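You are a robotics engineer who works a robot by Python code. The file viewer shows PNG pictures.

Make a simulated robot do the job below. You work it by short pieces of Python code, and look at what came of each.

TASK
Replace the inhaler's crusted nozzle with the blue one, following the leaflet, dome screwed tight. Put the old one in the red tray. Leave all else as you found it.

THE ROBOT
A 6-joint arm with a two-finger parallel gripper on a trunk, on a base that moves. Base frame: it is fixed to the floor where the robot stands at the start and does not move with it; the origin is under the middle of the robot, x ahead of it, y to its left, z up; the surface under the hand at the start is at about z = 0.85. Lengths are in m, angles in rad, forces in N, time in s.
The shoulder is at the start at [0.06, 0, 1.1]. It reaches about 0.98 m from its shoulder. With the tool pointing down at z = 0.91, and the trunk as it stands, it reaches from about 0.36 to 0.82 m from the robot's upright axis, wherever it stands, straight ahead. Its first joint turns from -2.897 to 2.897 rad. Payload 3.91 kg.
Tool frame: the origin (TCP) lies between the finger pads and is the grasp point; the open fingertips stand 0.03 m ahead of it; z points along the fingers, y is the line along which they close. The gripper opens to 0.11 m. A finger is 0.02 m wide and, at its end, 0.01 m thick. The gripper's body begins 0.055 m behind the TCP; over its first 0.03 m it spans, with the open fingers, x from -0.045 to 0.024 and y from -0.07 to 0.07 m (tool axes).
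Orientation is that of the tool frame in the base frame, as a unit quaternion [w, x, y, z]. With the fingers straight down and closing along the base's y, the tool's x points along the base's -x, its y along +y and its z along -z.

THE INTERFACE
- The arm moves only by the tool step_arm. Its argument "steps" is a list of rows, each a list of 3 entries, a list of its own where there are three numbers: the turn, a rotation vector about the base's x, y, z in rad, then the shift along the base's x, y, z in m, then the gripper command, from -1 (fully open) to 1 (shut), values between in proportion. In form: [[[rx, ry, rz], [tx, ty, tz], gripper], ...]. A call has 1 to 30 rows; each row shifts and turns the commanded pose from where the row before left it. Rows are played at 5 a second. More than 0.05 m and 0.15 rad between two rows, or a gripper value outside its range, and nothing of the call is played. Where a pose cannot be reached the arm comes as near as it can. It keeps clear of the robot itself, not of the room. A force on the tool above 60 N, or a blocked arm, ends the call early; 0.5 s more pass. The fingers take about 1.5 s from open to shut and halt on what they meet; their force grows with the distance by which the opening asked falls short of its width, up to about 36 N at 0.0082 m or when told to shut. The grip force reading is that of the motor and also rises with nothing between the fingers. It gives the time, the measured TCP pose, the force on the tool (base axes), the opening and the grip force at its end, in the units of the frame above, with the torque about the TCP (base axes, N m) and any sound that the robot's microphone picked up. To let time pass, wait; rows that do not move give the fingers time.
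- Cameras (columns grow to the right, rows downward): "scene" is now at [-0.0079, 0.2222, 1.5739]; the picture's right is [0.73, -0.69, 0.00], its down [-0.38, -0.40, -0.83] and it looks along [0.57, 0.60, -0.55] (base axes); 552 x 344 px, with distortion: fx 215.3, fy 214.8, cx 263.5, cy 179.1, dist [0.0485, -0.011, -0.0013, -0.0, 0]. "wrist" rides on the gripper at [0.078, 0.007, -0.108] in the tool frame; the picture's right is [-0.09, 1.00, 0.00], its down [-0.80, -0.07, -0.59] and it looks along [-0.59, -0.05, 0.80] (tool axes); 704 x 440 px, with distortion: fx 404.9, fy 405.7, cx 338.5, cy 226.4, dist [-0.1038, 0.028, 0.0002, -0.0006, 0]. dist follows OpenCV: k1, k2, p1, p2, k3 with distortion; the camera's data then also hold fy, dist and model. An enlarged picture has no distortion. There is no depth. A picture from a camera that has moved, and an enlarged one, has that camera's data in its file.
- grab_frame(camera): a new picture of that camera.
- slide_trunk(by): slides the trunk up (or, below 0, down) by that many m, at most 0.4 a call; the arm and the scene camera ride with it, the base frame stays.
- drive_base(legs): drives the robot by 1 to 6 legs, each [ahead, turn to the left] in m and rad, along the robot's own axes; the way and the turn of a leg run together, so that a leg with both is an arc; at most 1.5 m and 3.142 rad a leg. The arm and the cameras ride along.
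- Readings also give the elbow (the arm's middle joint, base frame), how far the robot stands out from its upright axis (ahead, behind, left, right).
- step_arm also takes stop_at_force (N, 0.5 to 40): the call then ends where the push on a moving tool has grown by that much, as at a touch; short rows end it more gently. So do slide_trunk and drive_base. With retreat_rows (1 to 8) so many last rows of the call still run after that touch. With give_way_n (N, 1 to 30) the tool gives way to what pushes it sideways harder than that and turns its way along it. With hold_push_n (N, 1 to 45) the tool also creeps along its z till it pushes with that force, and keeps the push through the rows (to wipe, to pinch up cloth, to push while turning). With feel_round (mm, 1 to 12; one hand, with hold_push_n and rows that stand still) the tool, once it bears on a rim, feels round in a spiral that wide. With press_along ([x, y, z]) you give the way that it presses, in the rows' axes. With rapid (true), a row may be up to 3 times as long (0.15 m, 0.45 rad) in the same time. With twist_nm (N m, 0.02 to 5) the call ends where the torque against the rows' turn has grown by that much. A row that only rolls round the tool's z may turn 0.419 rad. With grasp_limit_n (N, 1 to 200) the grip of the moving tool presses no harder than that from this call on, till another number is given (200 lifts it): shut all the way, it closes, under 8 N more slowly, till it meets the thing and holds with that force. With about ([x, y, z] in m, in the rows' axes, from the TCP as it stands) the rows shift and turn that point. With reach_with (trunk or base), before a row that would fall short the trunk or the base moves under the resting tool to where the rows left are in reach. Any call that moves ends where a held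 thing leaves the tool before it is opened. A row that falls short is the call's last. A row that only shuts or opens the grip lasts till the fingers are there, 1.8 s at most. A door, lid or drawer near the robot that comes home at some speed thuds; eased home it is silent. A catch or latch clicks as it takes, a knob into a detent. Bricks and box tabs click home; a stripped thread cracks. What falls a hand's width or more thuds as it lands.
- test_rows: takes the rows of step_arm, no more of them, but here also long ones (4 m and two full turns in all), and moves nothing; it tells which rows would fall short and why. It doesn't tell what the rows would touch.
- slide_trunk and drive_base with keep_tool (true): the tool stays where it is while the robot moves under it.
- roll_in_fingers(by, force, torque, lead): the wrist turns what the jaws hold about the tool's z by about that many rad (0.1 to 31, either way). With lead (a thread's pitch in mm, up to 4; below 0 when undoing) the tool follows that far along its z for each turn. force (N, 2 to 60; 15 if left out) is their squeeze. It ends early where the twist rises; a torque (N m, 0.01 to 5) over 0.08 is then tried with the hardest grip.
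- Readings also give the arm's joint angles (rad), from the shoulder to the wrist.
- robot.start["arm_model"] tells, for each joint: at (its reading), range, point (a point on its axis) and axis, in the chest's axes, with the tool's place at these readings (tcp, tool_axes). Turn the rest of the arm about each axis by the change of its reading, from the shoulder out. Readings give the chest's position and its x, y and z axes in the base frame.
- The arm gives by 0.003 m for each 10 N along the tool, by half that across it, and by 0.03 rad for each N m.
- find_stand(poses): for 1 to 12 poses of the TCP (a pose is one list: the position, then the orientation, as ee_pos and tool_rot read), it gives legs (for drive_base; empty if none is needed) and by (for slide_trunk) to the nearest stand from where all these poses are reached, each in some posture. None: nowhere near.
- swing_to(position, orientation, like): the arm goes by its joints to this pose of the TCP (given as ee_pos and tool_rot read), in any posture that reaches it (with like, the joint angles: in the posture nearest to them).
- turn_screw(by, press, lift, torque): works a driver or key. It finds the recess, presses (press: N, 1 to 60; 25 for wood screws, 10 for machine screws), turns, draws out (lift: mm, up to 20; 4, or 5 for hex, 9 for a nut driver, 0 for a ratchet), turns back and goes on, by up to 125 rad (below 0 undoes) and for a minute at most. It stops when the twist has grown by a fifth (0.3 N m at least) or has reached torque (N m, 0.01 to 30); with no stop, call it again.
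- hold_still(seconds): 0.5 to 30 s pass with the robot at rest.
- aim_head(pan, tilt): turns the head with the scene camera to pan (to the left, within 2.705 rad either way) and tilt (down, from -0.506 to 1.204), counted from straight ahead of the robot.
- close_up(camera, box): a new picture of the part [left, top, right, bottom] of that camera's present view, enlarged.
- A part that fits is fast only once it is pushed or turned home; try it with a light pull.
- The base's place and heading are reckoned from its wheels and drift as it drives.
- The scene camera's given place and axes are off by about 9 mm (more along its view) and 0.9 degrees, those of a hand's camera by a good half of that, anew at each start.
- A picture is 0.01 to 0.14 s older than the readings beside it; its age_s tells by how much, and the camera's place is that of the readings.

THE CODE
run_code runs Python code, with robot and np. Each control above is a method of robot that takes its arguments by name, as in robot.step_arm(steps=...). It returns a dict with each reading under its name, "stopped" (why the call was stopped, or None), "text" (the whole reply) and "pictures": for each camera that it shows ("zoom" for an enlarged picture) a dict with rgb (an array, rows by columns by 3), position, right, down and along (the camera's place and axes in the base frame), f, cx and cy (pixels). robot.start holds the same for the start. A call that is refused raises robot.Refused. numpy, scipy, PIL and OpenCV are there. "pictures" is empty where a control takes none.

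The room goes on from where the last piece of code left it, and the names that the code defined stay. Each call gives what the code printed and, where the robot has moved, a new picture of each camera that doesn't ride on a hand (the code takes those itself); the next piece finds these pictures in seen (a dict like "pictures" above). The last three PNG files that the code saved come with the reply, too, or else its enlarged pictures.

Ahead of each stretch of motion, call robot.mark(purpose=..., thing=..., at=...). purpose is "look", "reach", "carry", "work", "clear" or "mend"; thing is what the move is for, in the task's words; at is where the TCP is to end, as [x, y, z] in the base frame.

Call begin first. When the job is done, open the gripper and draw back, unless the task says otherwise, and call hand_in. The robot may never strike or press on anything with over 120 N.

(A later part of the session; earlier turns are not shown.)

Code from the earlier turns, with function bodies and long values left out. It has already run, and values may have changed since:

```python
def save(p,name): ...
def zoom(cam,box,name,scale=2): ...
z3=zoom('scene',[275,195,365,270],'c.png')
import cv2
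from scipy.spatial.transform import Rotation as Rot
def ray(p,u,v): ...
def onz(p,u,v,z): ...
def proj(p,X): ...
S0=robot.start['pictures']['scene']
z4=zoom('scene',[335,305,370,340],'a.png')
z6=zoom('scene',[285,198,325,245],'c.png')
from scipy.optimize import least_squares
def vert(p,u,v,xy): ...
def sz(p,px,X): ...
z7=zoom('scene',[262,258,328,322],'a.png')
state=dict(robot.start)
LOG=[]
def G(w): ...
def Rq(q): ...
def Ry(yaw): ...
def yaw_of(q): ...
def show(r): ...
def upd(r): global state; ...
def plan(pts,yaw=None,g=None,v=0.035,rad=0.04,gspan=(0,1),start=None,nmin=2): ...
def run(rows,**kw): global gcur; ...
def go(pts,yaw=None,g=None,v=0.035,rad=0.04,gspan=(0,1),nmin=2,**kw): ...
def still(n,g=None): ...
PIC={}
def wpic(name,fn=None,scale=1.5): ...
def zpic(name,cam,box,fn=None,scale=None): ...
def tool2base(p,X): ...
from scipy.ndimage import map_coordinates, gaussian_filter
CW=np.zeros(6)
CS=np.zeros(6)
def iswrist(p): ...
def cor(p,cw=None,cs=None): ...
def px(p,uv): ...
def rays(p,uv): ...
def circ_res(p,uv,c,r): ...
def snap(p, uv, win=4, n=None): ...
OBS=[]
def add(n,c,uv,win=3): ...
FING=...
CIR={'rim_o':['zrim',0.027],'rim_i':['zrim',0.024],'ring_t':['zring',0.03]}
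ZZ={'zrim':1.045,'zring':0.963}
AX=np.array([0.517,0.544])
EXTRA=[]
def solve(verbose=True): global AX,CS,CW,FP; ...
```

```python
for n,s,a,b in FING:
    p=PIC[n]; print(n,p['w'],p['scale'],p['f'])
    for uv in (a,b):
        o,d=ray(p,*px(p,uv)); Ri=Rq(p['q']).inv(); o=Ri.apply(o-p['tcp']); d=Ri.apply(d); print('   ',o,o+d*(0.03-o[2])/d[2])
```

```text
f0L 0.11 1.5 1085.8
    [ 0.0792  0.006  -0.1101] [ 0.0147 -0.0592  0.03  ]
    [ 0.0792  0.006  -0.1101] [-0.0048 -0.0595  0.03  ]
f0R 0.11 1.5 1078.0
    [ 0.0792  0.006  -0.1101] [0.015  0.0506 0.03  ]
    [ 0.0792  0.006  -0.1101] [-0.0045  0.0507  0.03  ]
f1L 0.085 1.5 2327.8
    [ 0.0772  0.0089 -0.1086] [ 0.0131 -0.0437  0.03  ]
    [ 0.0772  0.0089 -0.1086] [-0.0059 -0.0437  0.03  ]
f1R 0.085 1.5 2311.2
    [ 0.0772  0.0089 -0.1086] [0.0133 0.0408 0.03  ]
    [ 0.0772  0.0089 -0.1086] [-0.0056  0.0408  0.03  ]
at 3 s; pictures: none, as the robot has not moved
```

```python
AM=robot.start['arm_model']
def FK(j):
    p=np.array(AM['tcp']); R=np.array(AM['tool_axes']).T
    for i in range(6,-1,-1):
        a=np.array(AM['axis'][i]); 
        if np.linalg.norm(a)<0.5: continue
        r=Rot.from_rotvec(a/np.linalg.norm(a)*(j[i]-AM['at'][i])); c=np.array(AM['point'][i]); p=c+r.apply(p-c); R=r.as_matrix()@R
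    return p,R
for r in (robot.start,state): print(r['joint angles'],FK(r['joint angles'])[0],r['chest position'],r['ee_pos'],r['trunk travel left (down, up)'],r['robot x, y, heading'])
for n in ('start','f0L','f0R','a1','m1','f1L'): print(n,PIC[n]['position'],PIC[n]['along'],PIC[n]['right'])
print(PIC['s1']['position'],PIC['s1']['along'],z6['position'],z6['along'])
MOUNT=np.array([0.078,0.007,-0.108])
def tool2base(p,X): return p['cam0']+Rq(p['q']).apply(np.array(X)-MOUNT)
for p in PIC.values(): p['cam0']=np.array(p['position'])
solve()
```

```text
[-0.07, -0.065, 0.0, 2.073, 0.0, 1.133, 0.07] [0.4221 0.0253 0.0744] [0.0003, -0.0012, 1.098] [0.423, 0.0252, 1.1731] [-0.525, 0.085] [-0.0018, 0.003, 0.002]
[-0.798, 0.567, 0.0, 1.267, 0.0, 1.309, 0.801] [0.4883 0.4392 0.0525] [0.0004, -0.0011, 1.098] [0.4886, 0.4388, 1.1532] [-0.525, 0.085] [-0.0018, 0.003, 0.002]
start [0.3438 0.0314 1.2832] [ 0.5913 -0.0524 -0.8047] [ 0.0873  0.9962 -0.0007]
f0L [0.3438 0.0314 1.2832] [ 0.5913 -0.0524 -0.8047] [ 0.0873  0.9962 -0.0007]
f0R [0.3438 0.0314 1.2832] [ 0.5913 -0.0524 -0.8047] [ 0.0873  0.9962 -0.0007]
a1 [0.4114 0.4481 1.2618] [ 0.5928 -0.0542 -0.8035] [ 0.0893  0.996  -0.0011]
m1 [0.4114 0.4481 1.2618] [ 0.5928 -0.0542 -0.8035] [ 0.0893  0.996  -0.0011]
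f1L [0.4114 0.4481 1.2618] [ 0.5928 -0.0542 -0.8035] [ 0.0893  0.996  -0.0011]
[-0.0078  0.2224  1.5739] [ 0.5737  0.6048 -0.5523] [-0.0079  0.2222  1.5739] [ 0.5738  0.6049 -0.5522]
CW [ 0.0039  0.0048 -0.0013  0.0032 -0.0009  0.0021] CS [-0.0025  0.0006  0.0007  0.0036 -0.0061  0.0009] FP [ 0.0007 -0.0003  0.    ]
AX [0.5226 0.5585] sd [0.0017 0.0015]
{'zrim': np.float64(1.0363), 'zring': np.float64(0.9527)} [0.0034 0.0044]
{'rim_o': np.float64(0.0543), 'rim_i': np.float64(0.0479), 'ring_t': np.float64(0.0599)}
{'m1:rim_o': 0.66, 'm1:rim_i': 0.21, 'm1:ring_t': 0.93, 'z6:rim_o': 0.19, 'z6:rim_i': 0.16, 'z6:ring_t': 1.17, 'f0L': 0.88, 'f0R': 0.84, 'f1L': 0.46, 'f1R': 0.42, 'prior': 0.48}
at 3 s; pictures: none, as the robot has not moved
```

```python
_wpic,_zpic=wpic,zpic
def fkpos(r=None): 
    r=r or state; return FK(r['joint angles'])[0]+np.array([0,0,1.1+(0.085-r['trunk travel left (down, up)'][1])])
def wpic(*a,**k):
    p=_wpic(*a,**k); p['cam0']=np.array(p['position']); p['fk']=fkpos(); return p
def zpic(*a,**k):
    p=_zpic(*a,**k); p['cam0']=np.array(p['position']); p['fk']=fkpos(); return p
def box_at(cam,X,half):
    p=cor(wpic('tmp')) if cam=='wrist' else robot.grab_frame(camera='scene')['pictures']['scene']
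    u,v=proj(p,X)[0]; W,H=(704,440) if cam=='wrist' else (552,344); hw=half*W/H
    u=np.clip(u,hw,W-hw); v=np.clip(v,half,H-half)
    return [u-hw,v-half,u+hw,v+half]
go([[0.522,0.557,1.13],[0.522,0.557,1.09]],g=G(0.078),v=0.035,rad=0.03)
print(fkpos())
wpic('a2','a.png'); zpic('m2','wrist',box_at('wrist',np.r_[AX,1.01],95),'b.png'); zpic('s2','scene',box_at('scene',np.r_[AX,1.03],30),'c.png')
```

```text
t 5.1 pos [0.5212 0.5586 1.0872] yaw -0.004 z [ 0.002 -0.   ] F [-0.2, 0.0, -1.2] T [0.02, 0.02, 0.01] w 0.0793 ff 0.1 stop None
    joints allow a turn about the tool's z of: [2.094, -3.84]
[0.5219 0.5592 1.0886]
at 5 s; pictures: scene, a.png, b.png, c.png
```

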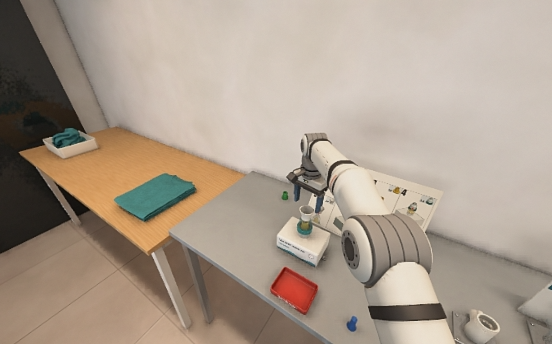

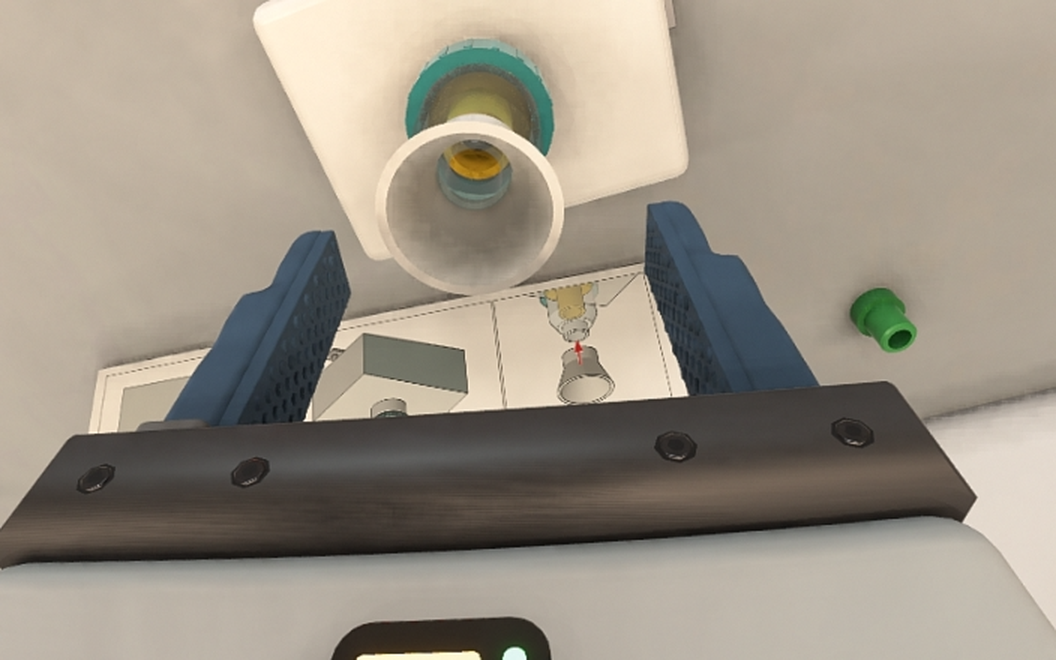

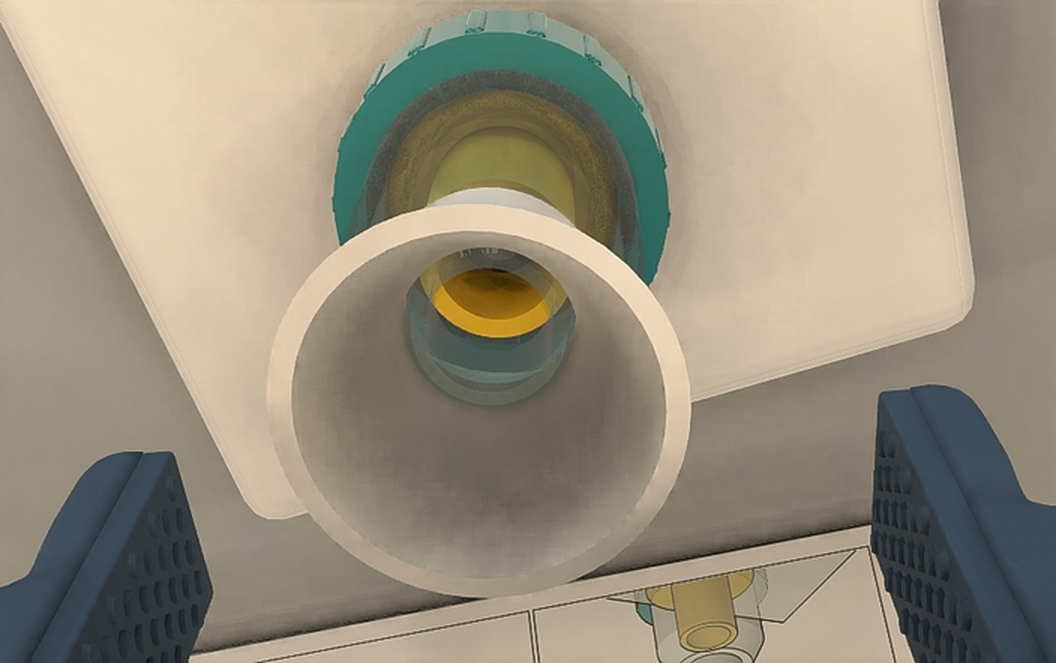

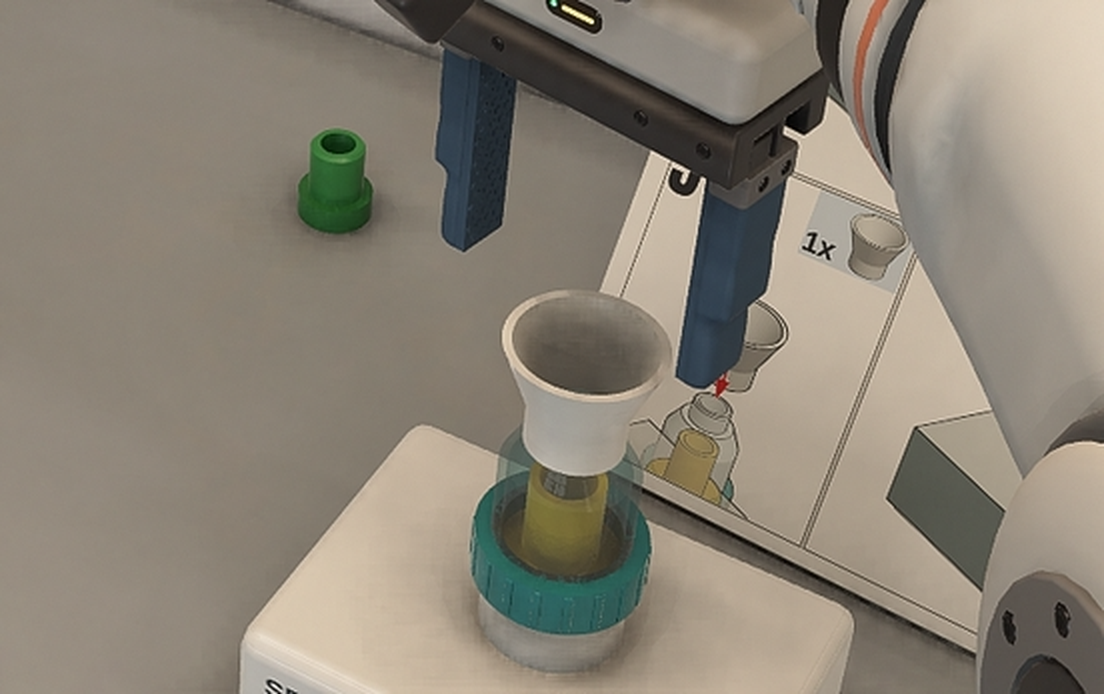

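```python
def estpos():
    p=robot.grab_frame(camera='wrist')['pictures']['wrist']
    c=np.array(p['position'])-Rq(state['tool_rot']).apply(MOUNT)
    return (2*fkpos()+np.array(state['ee_pos'])+c)/4,c
def rebase(p):
    if iswrist(p):
        R=Rq(p['q']); c=np.array(p['position'])-R.apply(MOUNT); p['est']=(2*p['fk']+p['tcp']+c)/4
        p['position']=p['est']+R.apply(MOUNT); p['cam0']=p['position']
    else:
        p['est']=(2*p['fk']+p['tcp'])/3; p['cam0']=p['est']+Rq(p['q']).apply(MOUNT)
    return p
for n in ('start','f0L','f0R'): PIC[n]['fk']=fkpos(robot.start); rebase(PIC[n])
for n in ('a1','m1','f1L','f1R','s1'): PIC[n]['fk']=fkpos(LOG[0]); rebase(PIC[n])
for n in ('a2','m2','s2'): rebase(PIC[n])
def wpic(*a,**k):
    p=_wpic(*a,**k); p['fk']=fkpos(); return rebase(p)
def zpic(*a,**k):
    p=_zpic(*a,**k); p['fk']=fkpos(); return rebase(p)
add('m2','rim_o',[(480,203),(560,222),(630,268),(678,335),(691,405),(670,490),(620,552),(550,588),(400,585),(335,545),(285,480),(267,400),(285,320),(340,250),(410,212)])
add('m2','ring_t',[(332,205),(340,150),(365,98),(420,50),(490,32),(560,43),(625,88),(661,160),(669,215),(657,275),(338,240)],2)
add('m2','rim_i',[(480,231),(550,246),(612,286),(655,345),(667,405),(650,478),(350,530),(308,472),(292,400),(306,335),(355,272),(415,240)])
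FING.append(('m2',-1,(172,450),(214,593))); FING.append(('m2',1,(878,391),(870,546)))
FING.append(('s2',1,(464,252),(501,227)))
solve()
print(estpos(),state['ee_pos'],fkpos())
```

```text
CW [ 0.0033  0.0047 -0.002   0.0022  0.003   0.0004] CS [ 0.0004  0.0003  0.021   0.0031 -0.002   0.004 ] FP [ 0.0008 -0.0003  0.    ]
AX [0.5166 0.553 ] sd [0.0005 0.0001]
{'zrim': np.float64(1.0462), 'zring': np.float64(0.9659)} [0.0011 0.0012]
{'rim_o': np.float64(0.0519), 'rim_i': np.float64(0.0459), 'ring_t': np.float64(0.0575)}
{'m1:rim_o': 0.71, 'm1:rim_i': 0.25, 'm1:ring_t': 1.25, 'z6:rim_o': 0.25, 'z6:rim_i': 0.17, 'z6:ring_t': 1.18, 'm2:rim_o': 0.23, 'm2:ring_t': 1.25, 'm2:rim_i': 0.12, 'f0L': 0.66, 'f0R': 1.19, 'f1L': 1.19, 'f1R': 0.61, 'm2': 1.08, 's2': 0.51, 'prior': 0.9}
(array([0.5219, 0.5591, 1.0881]), array([0.5224, 0.5595, 1.0879])) [0.5212, 0.5586, 1.0872] [0.5219 0.5592 1.0886]
at 5 s; pictures: none, as the robot has not moved
```

```python
def here(): return estpos()[0]
def go(pts,yaw=None,g=None,v=0.035,rad=0.04,gspan=(0,1),nmin=2,start=None,**kw):
    r=run(plan(pts,yaw,g,v,rad,gspan,start=here() if start is None else start,nmin=nmin),**kw); print('   est',here(),'fk',fkpos()); return r
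go([[0.5175,0.554,1.075],[0.5166,0.553,1.058]],g=G(0.066),v=0.015,rad=0.01)
zpic('m3','wrist',box_at('wrist',np.r_[AX,1.02],100),'b.png'); zpic('s3','scene',box_at('scene',np.r_[AX,1.03],30),'c.png')
```

```text
t 6.6 pos [0.5166 0.5521 1.0563] yaw -0.004 z [-0.    -0.002] F [0.1, 0.5, -1.5] T [-0.01, -0.01, 0.0] w 0.0656 ff 0.1 stop None
    joints allow a turn about the tool's z of: [2.094, -3.84]
   est [0.5162 0.5521 1.0571] fk [0.516  0.5521 1.0571]
at 7 s; pictures: scene, b.png, c.png
```

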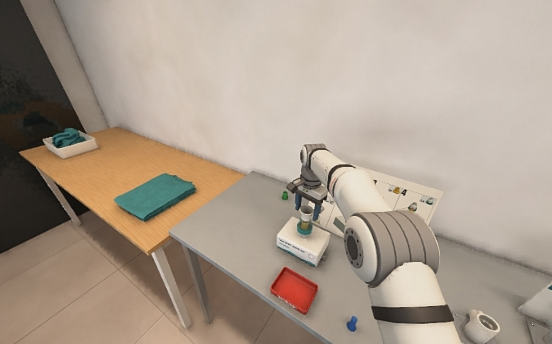

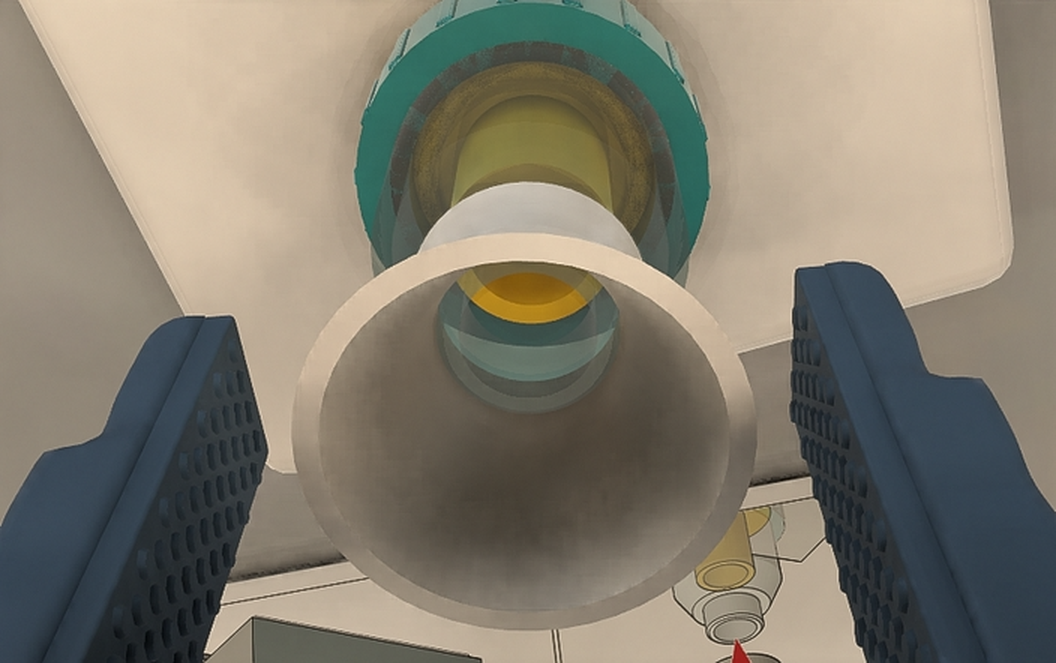

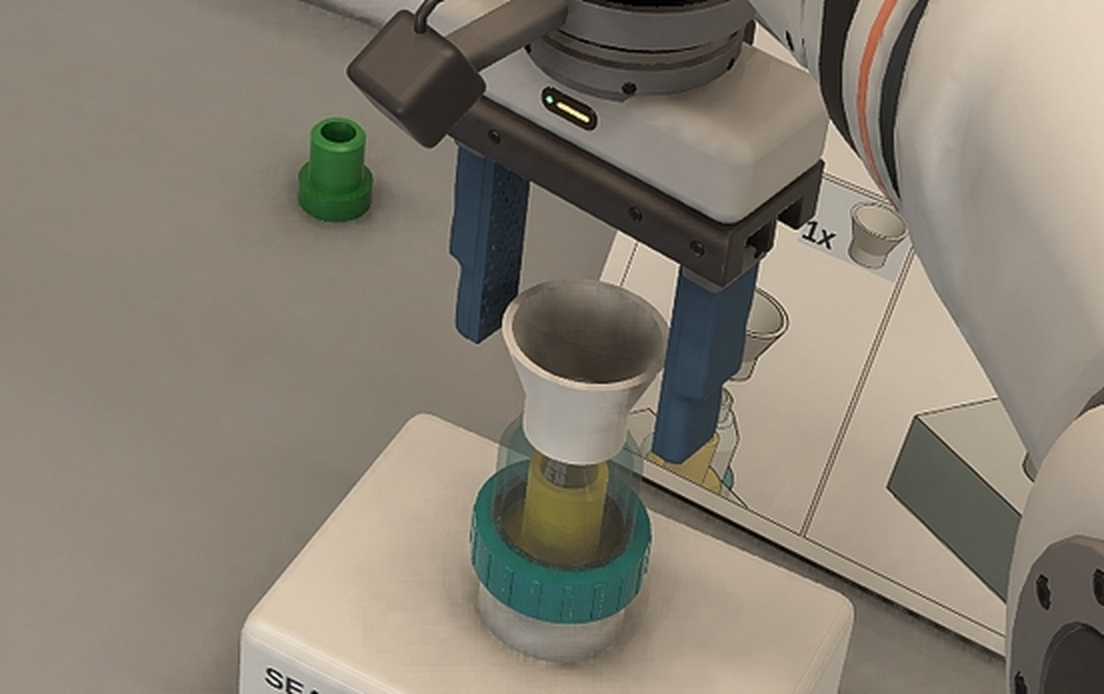

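```python
add('m3','rim_o',[(525,233),(610,248),(690,293),(740,358),(757,425),(735,500),(680,570),(610,615),(525,630),(440,618),(365,575),(310,505),(292,430),(312,350),(365,285),(445,243)])
add('m3','rim_i',[(525,261),(600,274),(668,312),(714,368),(729,425),(712,490),(345,510),(319,430),(337,360),(385,305),(450,270)])
add('m3','ring_t',[(356,180),(365,120),(395,65),(450,18),(600,15),(660,55),(697,115),(708,180),(697,240),(368,245)],2)
FING.append(('m3',-1,(233,315),(269,455))); FING.append(('m3',1,(795,268),(790,410)))
FING.append(('s3',1,(476,344),(512,319)))
solve(); print(here())
```

```text
CW [ 0.0033  0.0037 -0.0022 -0.0044  0.0035 -0.0015] CS [ 0.0005  0.0036  0.025   0.0068 -0.0008  0.003 ] FP [ 0.0008 -0.0002 -0.0001]
AX [0.5168 0.5528] sd [0.0004 0.0001]
{'zrim': np.float64(1.0465), 'zring': np.float64(0.967)} [0.0009 0.001 ]
{'rim_o': np.float64(0.0518), 'rim_i': np.float64(0.0458), 'ring_t': np.float64(0.057)}
{'m1:rim_o': 0.85, 'm1:rim_i': 0.29, 'm1:ring_t': 1.44, 'z6:rim_o': 0.26, 'z6:rim_i': 0.21, 'z6:ring_t': 1.17, 'm2:rim_o': 1.34, 'm2:ring_t': 1.39, 'm2:rim_i': 1.42, 'm3:rim_o': 1.85, 'm3:rim_i': 1.2, 'm3:ring_t': 1.3, 'f0L': 0.83, 'f0R': 1.57, 'f1L': 1.76, 'f1R': 1.29, 'm2': 1.06, 's2': 0.56, 'm3': 0.74, 's3': 0.73, 'prior': 1.04}
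[0.5162 0.5521 1.0571]
at 7 s; pictures: none, as the robot has not moved
```

```python
robot.mark(purpose='reach',thing='mouthpiece',at=[0.5168,0.5527,1.057])
run([[[0,0,0],[0.0005,0.0005,0],G(0.06)],[[0,0,0],[0,0,0],1.0]]+still(2,1.0),grasp_limit_n=20)
print(here(),fkpos())
zpic('m4','wrist',box_at('wrist',np.r_[AX,1.02],100),'b.png')
```

```text
t 9.0 pos [0.518  0.5533 1.0566] yaw -0.004 z [-0.002 -0.004] F [-1.0, -2.3, -1.6] T [0.01, 0.02, -0.03] w 0.0498 ff 17.1 stop None
    mean force: [-0.84, -0.94, 0.18] | joints allow a turn about the tool's z of: [2.094, -3.84]
[0.5176 0.553  1.0571] [0.5174 0.5526 1.0573]
at 9 s; pictures: scene, b.png
```

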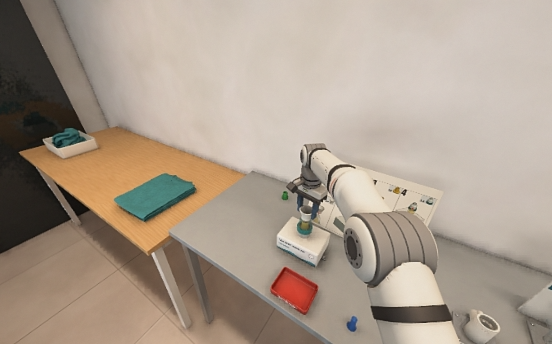

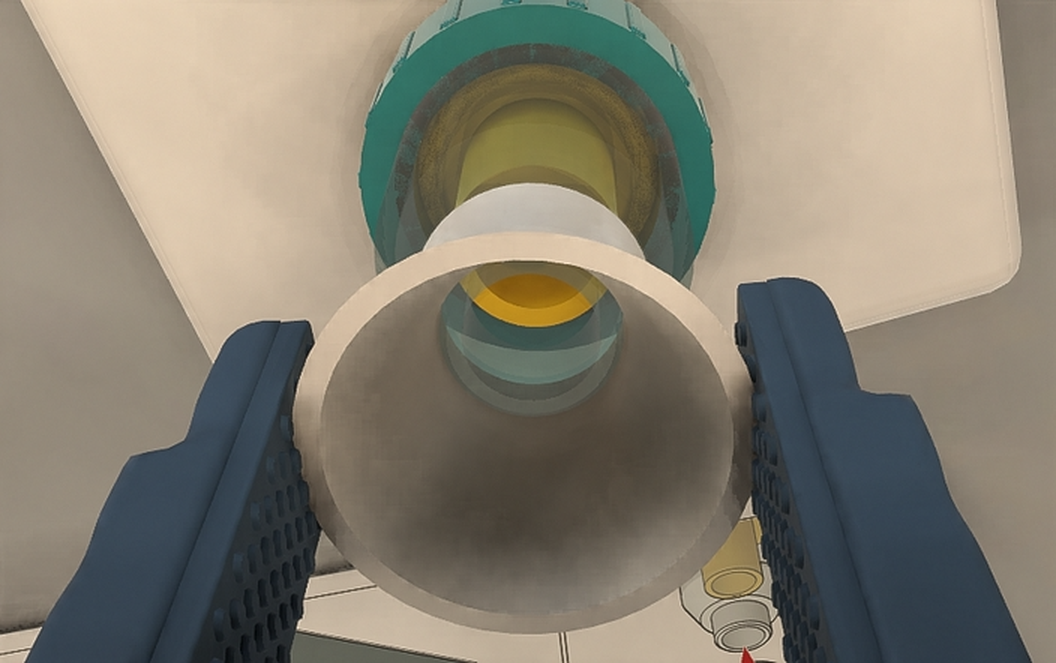

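```python
MG=here(); 
robot.mark(purpose='work',thing='mouthpiece',at=[MG[0],MG[1],MG[2]+0.032])
run([[[0,0,0],[0,0,d],1.0] for d in (0.002,0.003,0.004,0.005,0.006,0.006,0.006)],stop_at_force=22)
print(here())
zpic('m5','wrist',box_at('wrist',np.r_[AX,1.03],110),'b.png'); zpic('s5','scene',box_at('scene',np.r_[AX,1.02],28),'c.png')
```

```text
t 11.1 pos [0.5178 0.553  1.0889] yaw -0.004 z [-0.002 -0.002] F [-0.5, 0.3, -0.8] T [0.01, 0.0, 0.03] w 0.0498 ff 17.9 stop None
    joints allow a turn about the tool's z of: [2.094, -3.84] | heard: pop
[0.5177 0.553  1.0895]
at 11 s; pictures: scene, b.png, c.png
```

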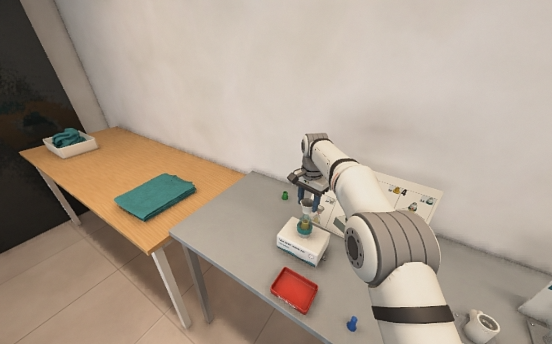

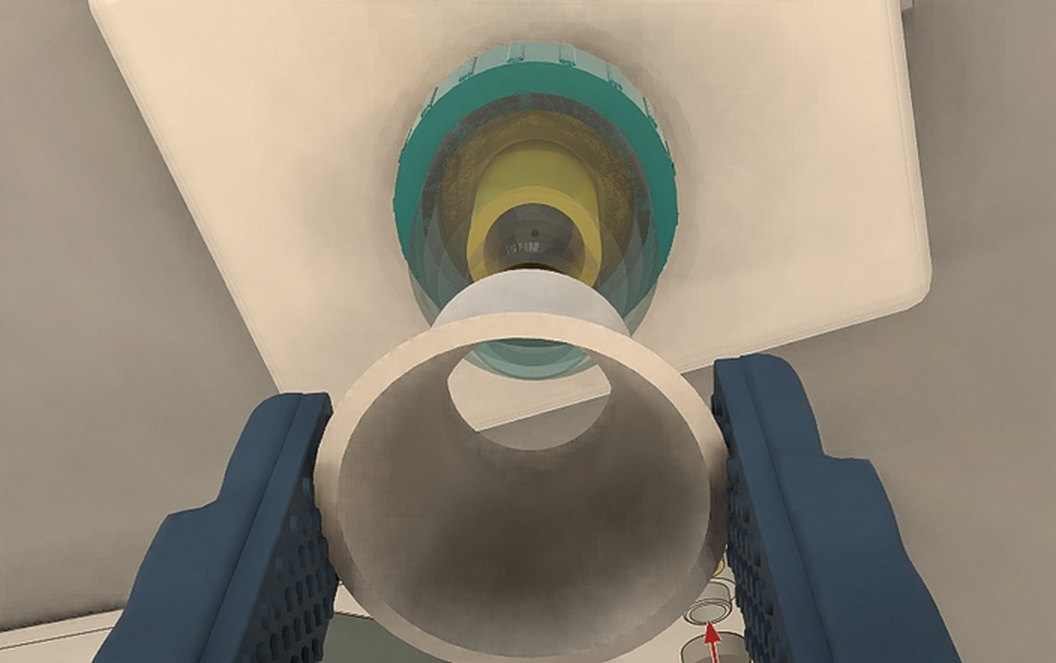

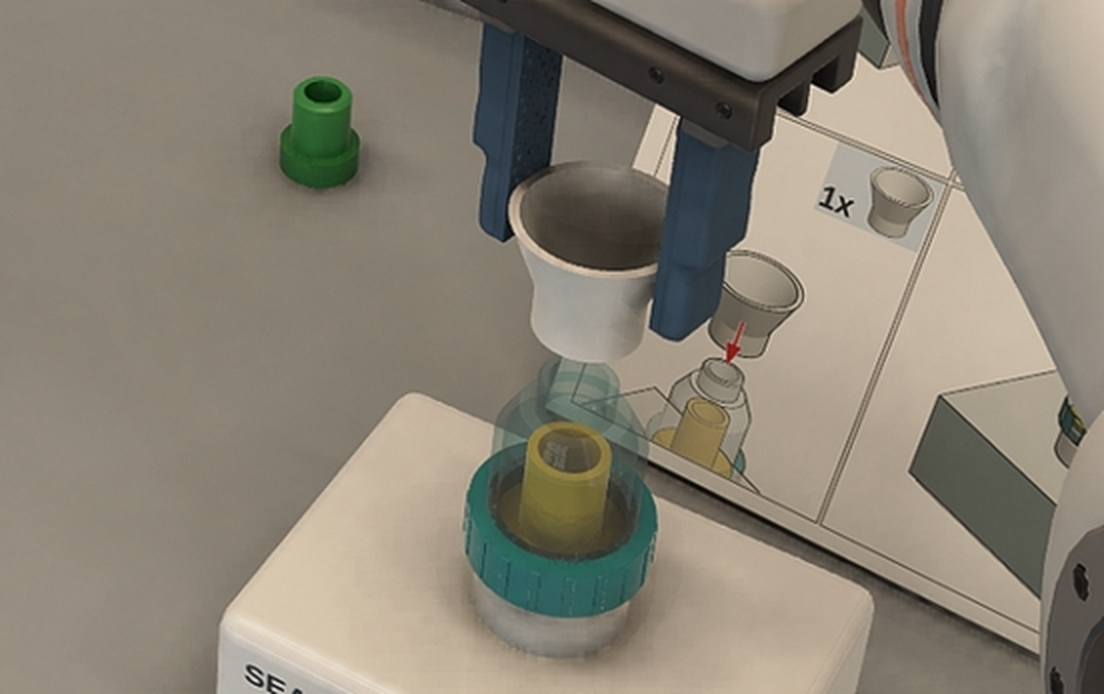

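```python
def tri(obs):
    A=np.zeros((3,3)); b=np.zeros(3)
    for n,uv in obs:
        p=cor(PIC[n]); o,d=ray(p,*px(p,uv)); M=np.eye(3)-np.outer(d,d); A+=M; b+=M@o
    return np.linalg.solve(A,b)
PIC['a1']['scale']=1.5; PIC['a2']['scale']=1.5
print('tab screw',tri([('a1',(543,120)),('z3',(591,567))]))
for h in (0.85,0.855): print('leaflet',onz(cor(S0),408,270,h),onz(cor(z3),490/2,255/2,h))
print('mouth bottom',vert(cor(z6),564/2,292/2,AX),'dome top',vert(cor(PIC['s5']),579/2,385/2,AX),'baffle top',vert(cor(PIC['s5']),568/2,451/2,AX),'box top',vert(cor(z6),535/2,522/2,AX))
PM=np.array([0.60,0.35])
robot.mark(purpose='carry',thing='mouthpiece',at=[PM[0],PM[1],0.903])
go([[0.585,0.385,1.085],[PM[0],PM[1],0.99],[PM[0],PM[1],0.918]],v=0.035,rad=0.07)
run([[[0,0,0],[0,0,-0.002],1.0]]*14,stop_at_force=2.5)
print(here())
zpic('m6','wrist',box_at('wrist',np.r_[PM,0.88],110),'b.png'); zpic('s6','scene',box_at('scene',np.r_[PM,0.89],28),'c.png')
```

```text
tab screw [0.536  0.4627 0.8587]
leaflet [0.7117 0.2303 0.85  ] [0.6631 0.6021 0.85  ]
leaflet [0.7068 0.2304 0.855 ] [0.6584 0.5995 0.855 ]
mouth bottom [0.5171 0.5524 1.0078] dome top [0.5171 0.5524 1.016 ] baffle top [0.5168 0.5528 0.9893] box top [0.5175 0.5517 0.9267]
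t 14.0 pos [0.5994 0.3483 0.9184] yaw -0.004 z [-0.002 -0.004] F [0.4, 1.0, 0.1] T [-0.01, -0.01, 0.01] w 0.0498 ff 17.4 stop None
    joints allow a turn about the tool's z of: [2.443, -3.491]
   est [0.5996 0.3485 0.9193] fk [0.5995 0.3482 0.9195]
t 16.8 pos [0.5999 0.3493 0.9004] yaw -0.004 z [-0.002 -0.002] F [0.7, 0.9, 1.9] T [0.0, 0.02, 0.02] w 0.0498 ff 17.7 stop stopped in row 11: the force on the tool changed by as much as was asked; the commanded pose now lies on the row's line, as far along as the tool got
    joints allow a turn about the tool's z of: [2.443, -3.491] | stopped in row 11: the force on the tool changed by as much as was asked; the commanded pose now lies on the row's line, as far along as the tool got
[0.6003 0.3493 0.9006]
at 17 s; pictures: scene, b.png, c.png
```

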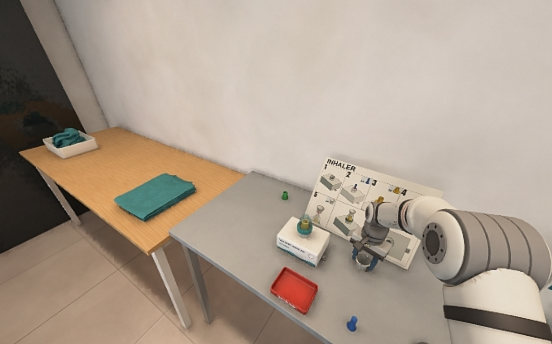

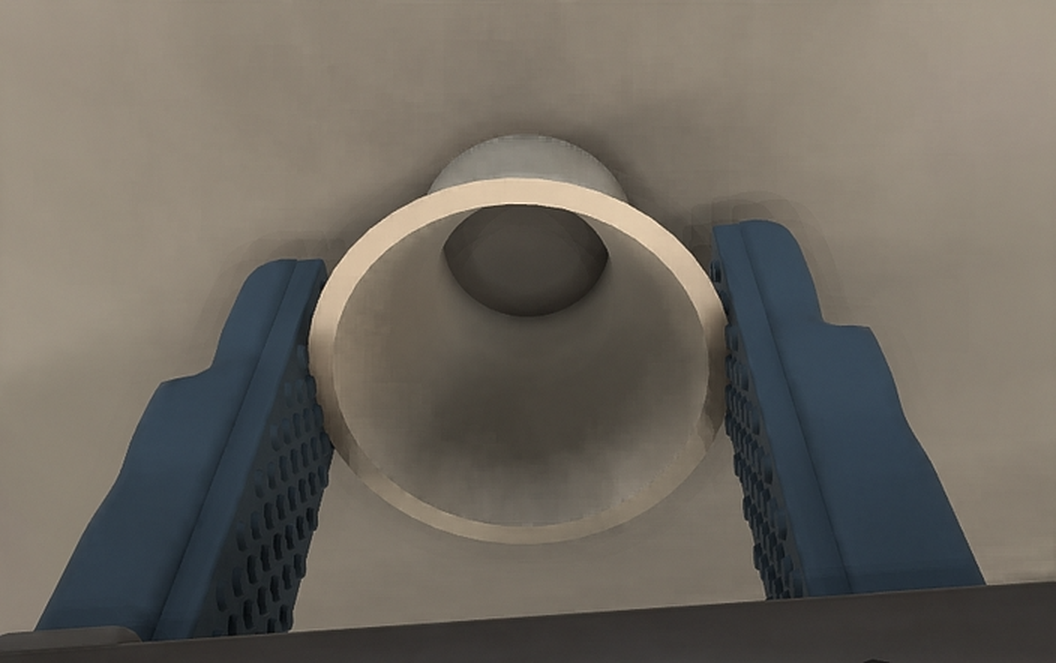

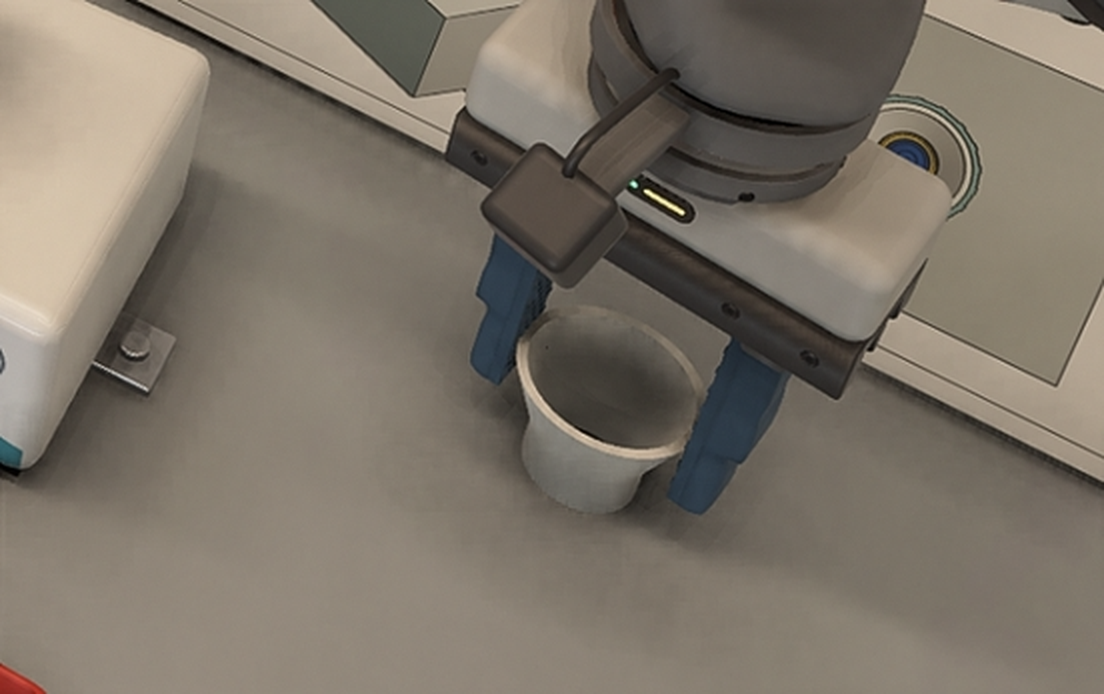

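```python
PMG=here()
zpic('sd','scene',box_at('scene',np.r_[AX,0.97],17),'a.png')
robot.mark(purpose='clear',thing='mouthpiece',at=[PMG[0],PMG[1],0.95])
run(still(1,G(0.066)))
wpic('mrel')
robot.mark(purpose='reach',thing='dome',at=[AX[0],AX[1],0.977])
go([[PMG[0],PMG[1],1.0],[0.56,0.45,1.085],[AX[0],AX[1],1.075],[AX[0],AX[1],1.035]],g=G(0.076),v=0.04,rad=0.05)
zpic('d1','wrist',box_at('wrist',np.r_[AX,0.985],95),'b.png'); zpic('sd1','scene',box_at('scene',np.r_[AX,0.99],26),'c.png')
```

```text
t 17.6 pos [0.6    0.3494 0.8999] yaw -0.004 z [-0.002 -0.002] F [-0.1, -0.5, 0.8] T [-0.03, 0.01, 0.01] w 0.0657 ff 0.1 stop None
    mean force: [-0.1, -0.12, 0.33] | joints allow a turn about the tool's z of: [2.443, -3.491]
t 20.9 pos [0.5165 0.5525 1.0337] yaw 0.002 z [-0.002  0.002] F [0.6, -0.3, 0.3] T [0.01, 0.02, 0.01] w 0.0764 ff 0.0 stop None
    joints allow a turn about the tool's z of: [2.094, -3.84]
   est [0.5173 0.5523 1.0346] fk [0.5172 0.5517 1.0349]
at 21 s; pictures: scene, a.png, b.png, c.png
```

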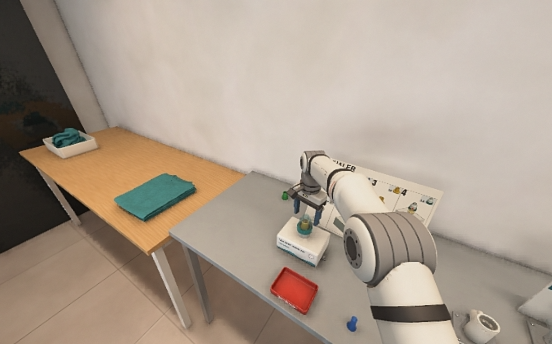

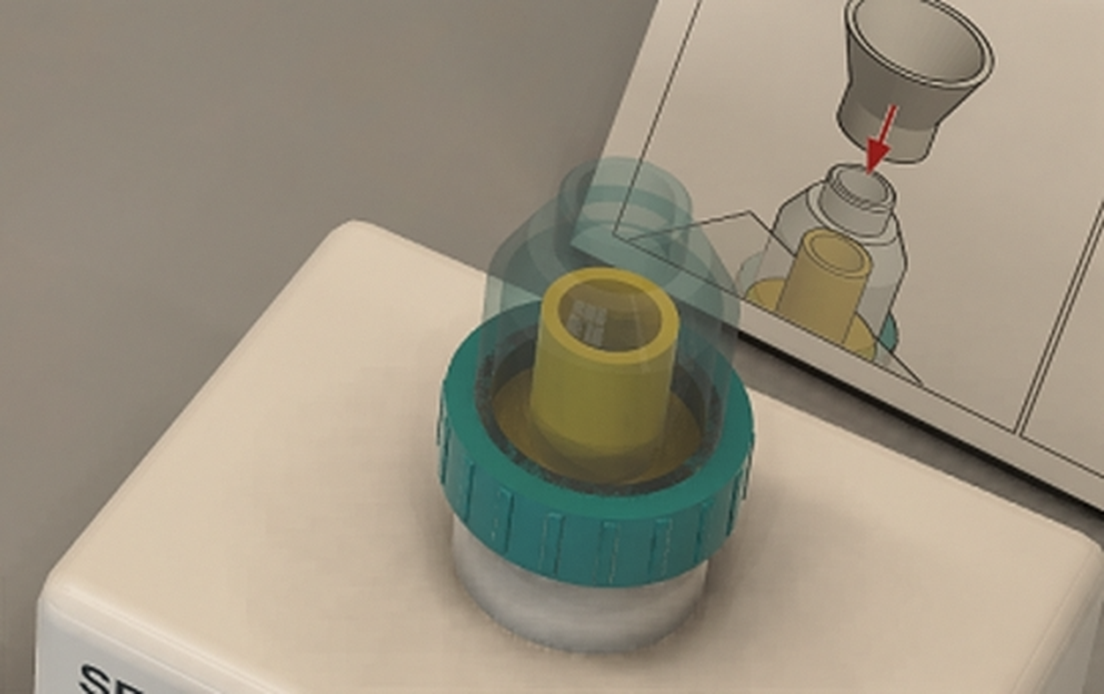

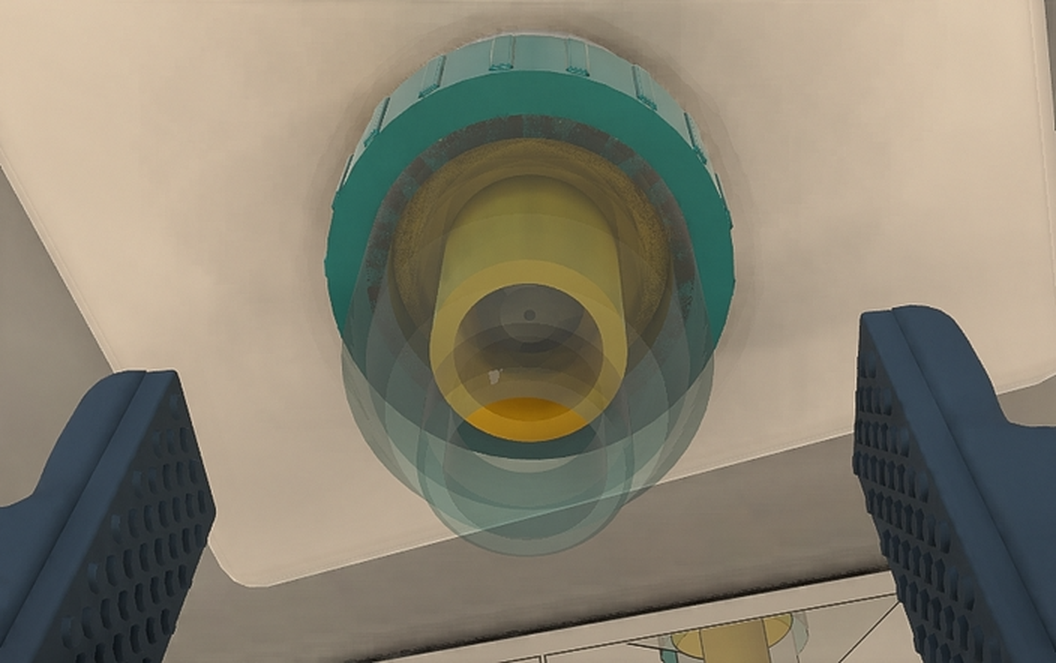

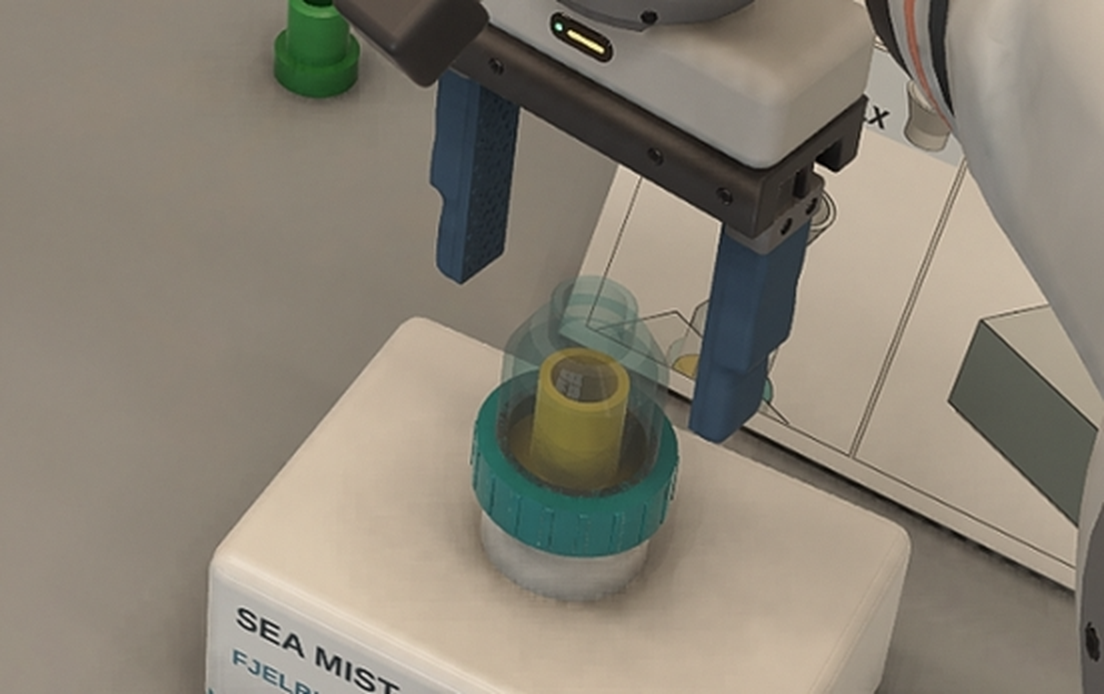

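```python
CIR.update({'baf_o':['zbaf',0.0125],'baf_i':['zbaf',0.0095],'ring_b':['zringb',0.0285]}); ZZ.update(zbaf=0.989,zringb=0.95)
add('d1','ring_t',[(327,262),(337,200),(375,135),(450,84),(535,70),(615,88),(685,140),(725,210),(734,270),(720,335),(338,325),(530,458)],2)
add('d1','baf_o',[(430,355),(445,302),(480,272),(530,260),(580,273),(615,308),(627,358),(610,402),(575,431),(528,442),(480,430),(445,400)],2)
add('d1','baf_i',[(454,352),(468,312),(495,291),(530,284),(565,292),(592,317),(603,355),(590,392),(468,392)],2)
add('sd','baf_o',[(541,312),(556,282),(590,268),(630,270),(664,290),(679,320),(665,351),(630,364),(590,362),(556,343)],2)
add('sd','baf_i',[(557,314),(570,290),(595,279),(625,280),(652,296),(663,320),(652,342),(625,352),(595,350),(568,337)],2)
add('sd','ring_t',[(441,395),(455,352),(480,324),(450,440),(490,482),(545,510),(610,519),(680,506),(730,472),(752,420),(742,375)],0)
add('sd','ring_b',[(470,530),(515,567),(570,585),(620,587),(670,576),(715,548)],0)
FING.append(('d1',-1,(176,370),(217,514))); FING.append(('d1',1,(861,312),(853,466))); FING.append(('sd1',1,(461,284),(504,256)))
solve(); print(here())
print('dome top',vert(cor(PIC['sd']),625/2,198/2,AX),'nozzle tip',vert(cor(PIC['d1']),*px(PIC['d1'],(529,315)),AX))
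```

```text
CW [ 0.0034  0.004  -0.002  -0.0026  0.0026 -0.0011] CS [ 0.0026 -0.0043  0.0218 -0.0022 -0.0037  0.008 ] FP [ 0.0008 -0.0002 -0.    ]
AX [0.5168 0.5528] sd [0.0004 0.0001]
{'zbaf': np.float64(0.9886), 'zrim': np.float64(1.0464), 'zring': np.float64(0.9656), 'zringb': np.float64(0.9461)} [0.0009 0.0009 0.0009 0.0013]
{'rim_o': np.float64(0.0518), 'rim_i': np.float64(0.0457), 'ring_t': np.float64(0.0572), 'baf_o': np.float64(0.025), 'baf_i': np.float64(0.019), 'ring_b': np.float64(0.055)}
{'m1:rim_o': 0.8, 'm1:rim_i': 0.39, 'm1:ring_t': 1.89, 'z6:rim_o': 0.19, 'z6:rim_i': 0.16, 'z6:ring_t': 1.24, 'm2:rim_o': 1.44, 'm2:ring_t': 1.1, 'm2:rim_i': 1.57, 'm3:rim_o': 1.84, 'm3:rim_i': 1.22, 'm3:ring_t': 1.87, 'd1:ring_t': 1.08, 'd1:baf_o': 0.51, 'd1:baf_i': 0.46, 'sd:baf_o': 0.5, 'sd:baf_i': 0.41, 'sd:ring_t': 2.1, 'sd:ring_b': 0.66, 'f0L': 0.78, 'f0R': 1.44, 'f1L': 1.64, 'f1R': 1.11, 'm2': 0.99, 's2': 0.56, 'm3': 0.68, 's3': 0.93, 'd1': 0.58, 'sd1': 0.63, 'prior': 0.94}
[0.5173 0.5523 1.0346]
dome top [0.5169 0.5526 1.0178] nozzle tip [0.5168 0.5527 0.9764]
at 21 s; pictures: none, as the robot has not moved
```

```python
robot.mark(purpose='reach',thing='dome',at=[AX[0],AX[1],0.981])
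go([[AX[0],AX[1],0.9815]],yaw=0,g=G(0.068),v=0.02,grasp_limit_n=200)
zpic('d2','wrist',box_at('wrist',np.r_[AX,0.975],110),'b.png'); zpic('sd2','scene',box_at('scene',np.r_[AX,0.98],24),'c.png')
```

```text
t 22.7 pos [0.5151 0.5545 0.9824] yaw 0.002 z [ 0.004 -0.006] F [-0.4, -0.4, 0.0] T [-0.03, 0.02, -0.02] w 0.0682 ff 0.1 stop None
    joints allow a turn about the tool's z of: [2.094, -3.84]
   est [0.5148 0.5541 0.9827] fk [0.5143 0.5536 0.9823]
at 23 s; pictures: scene, b.png, c.png
```

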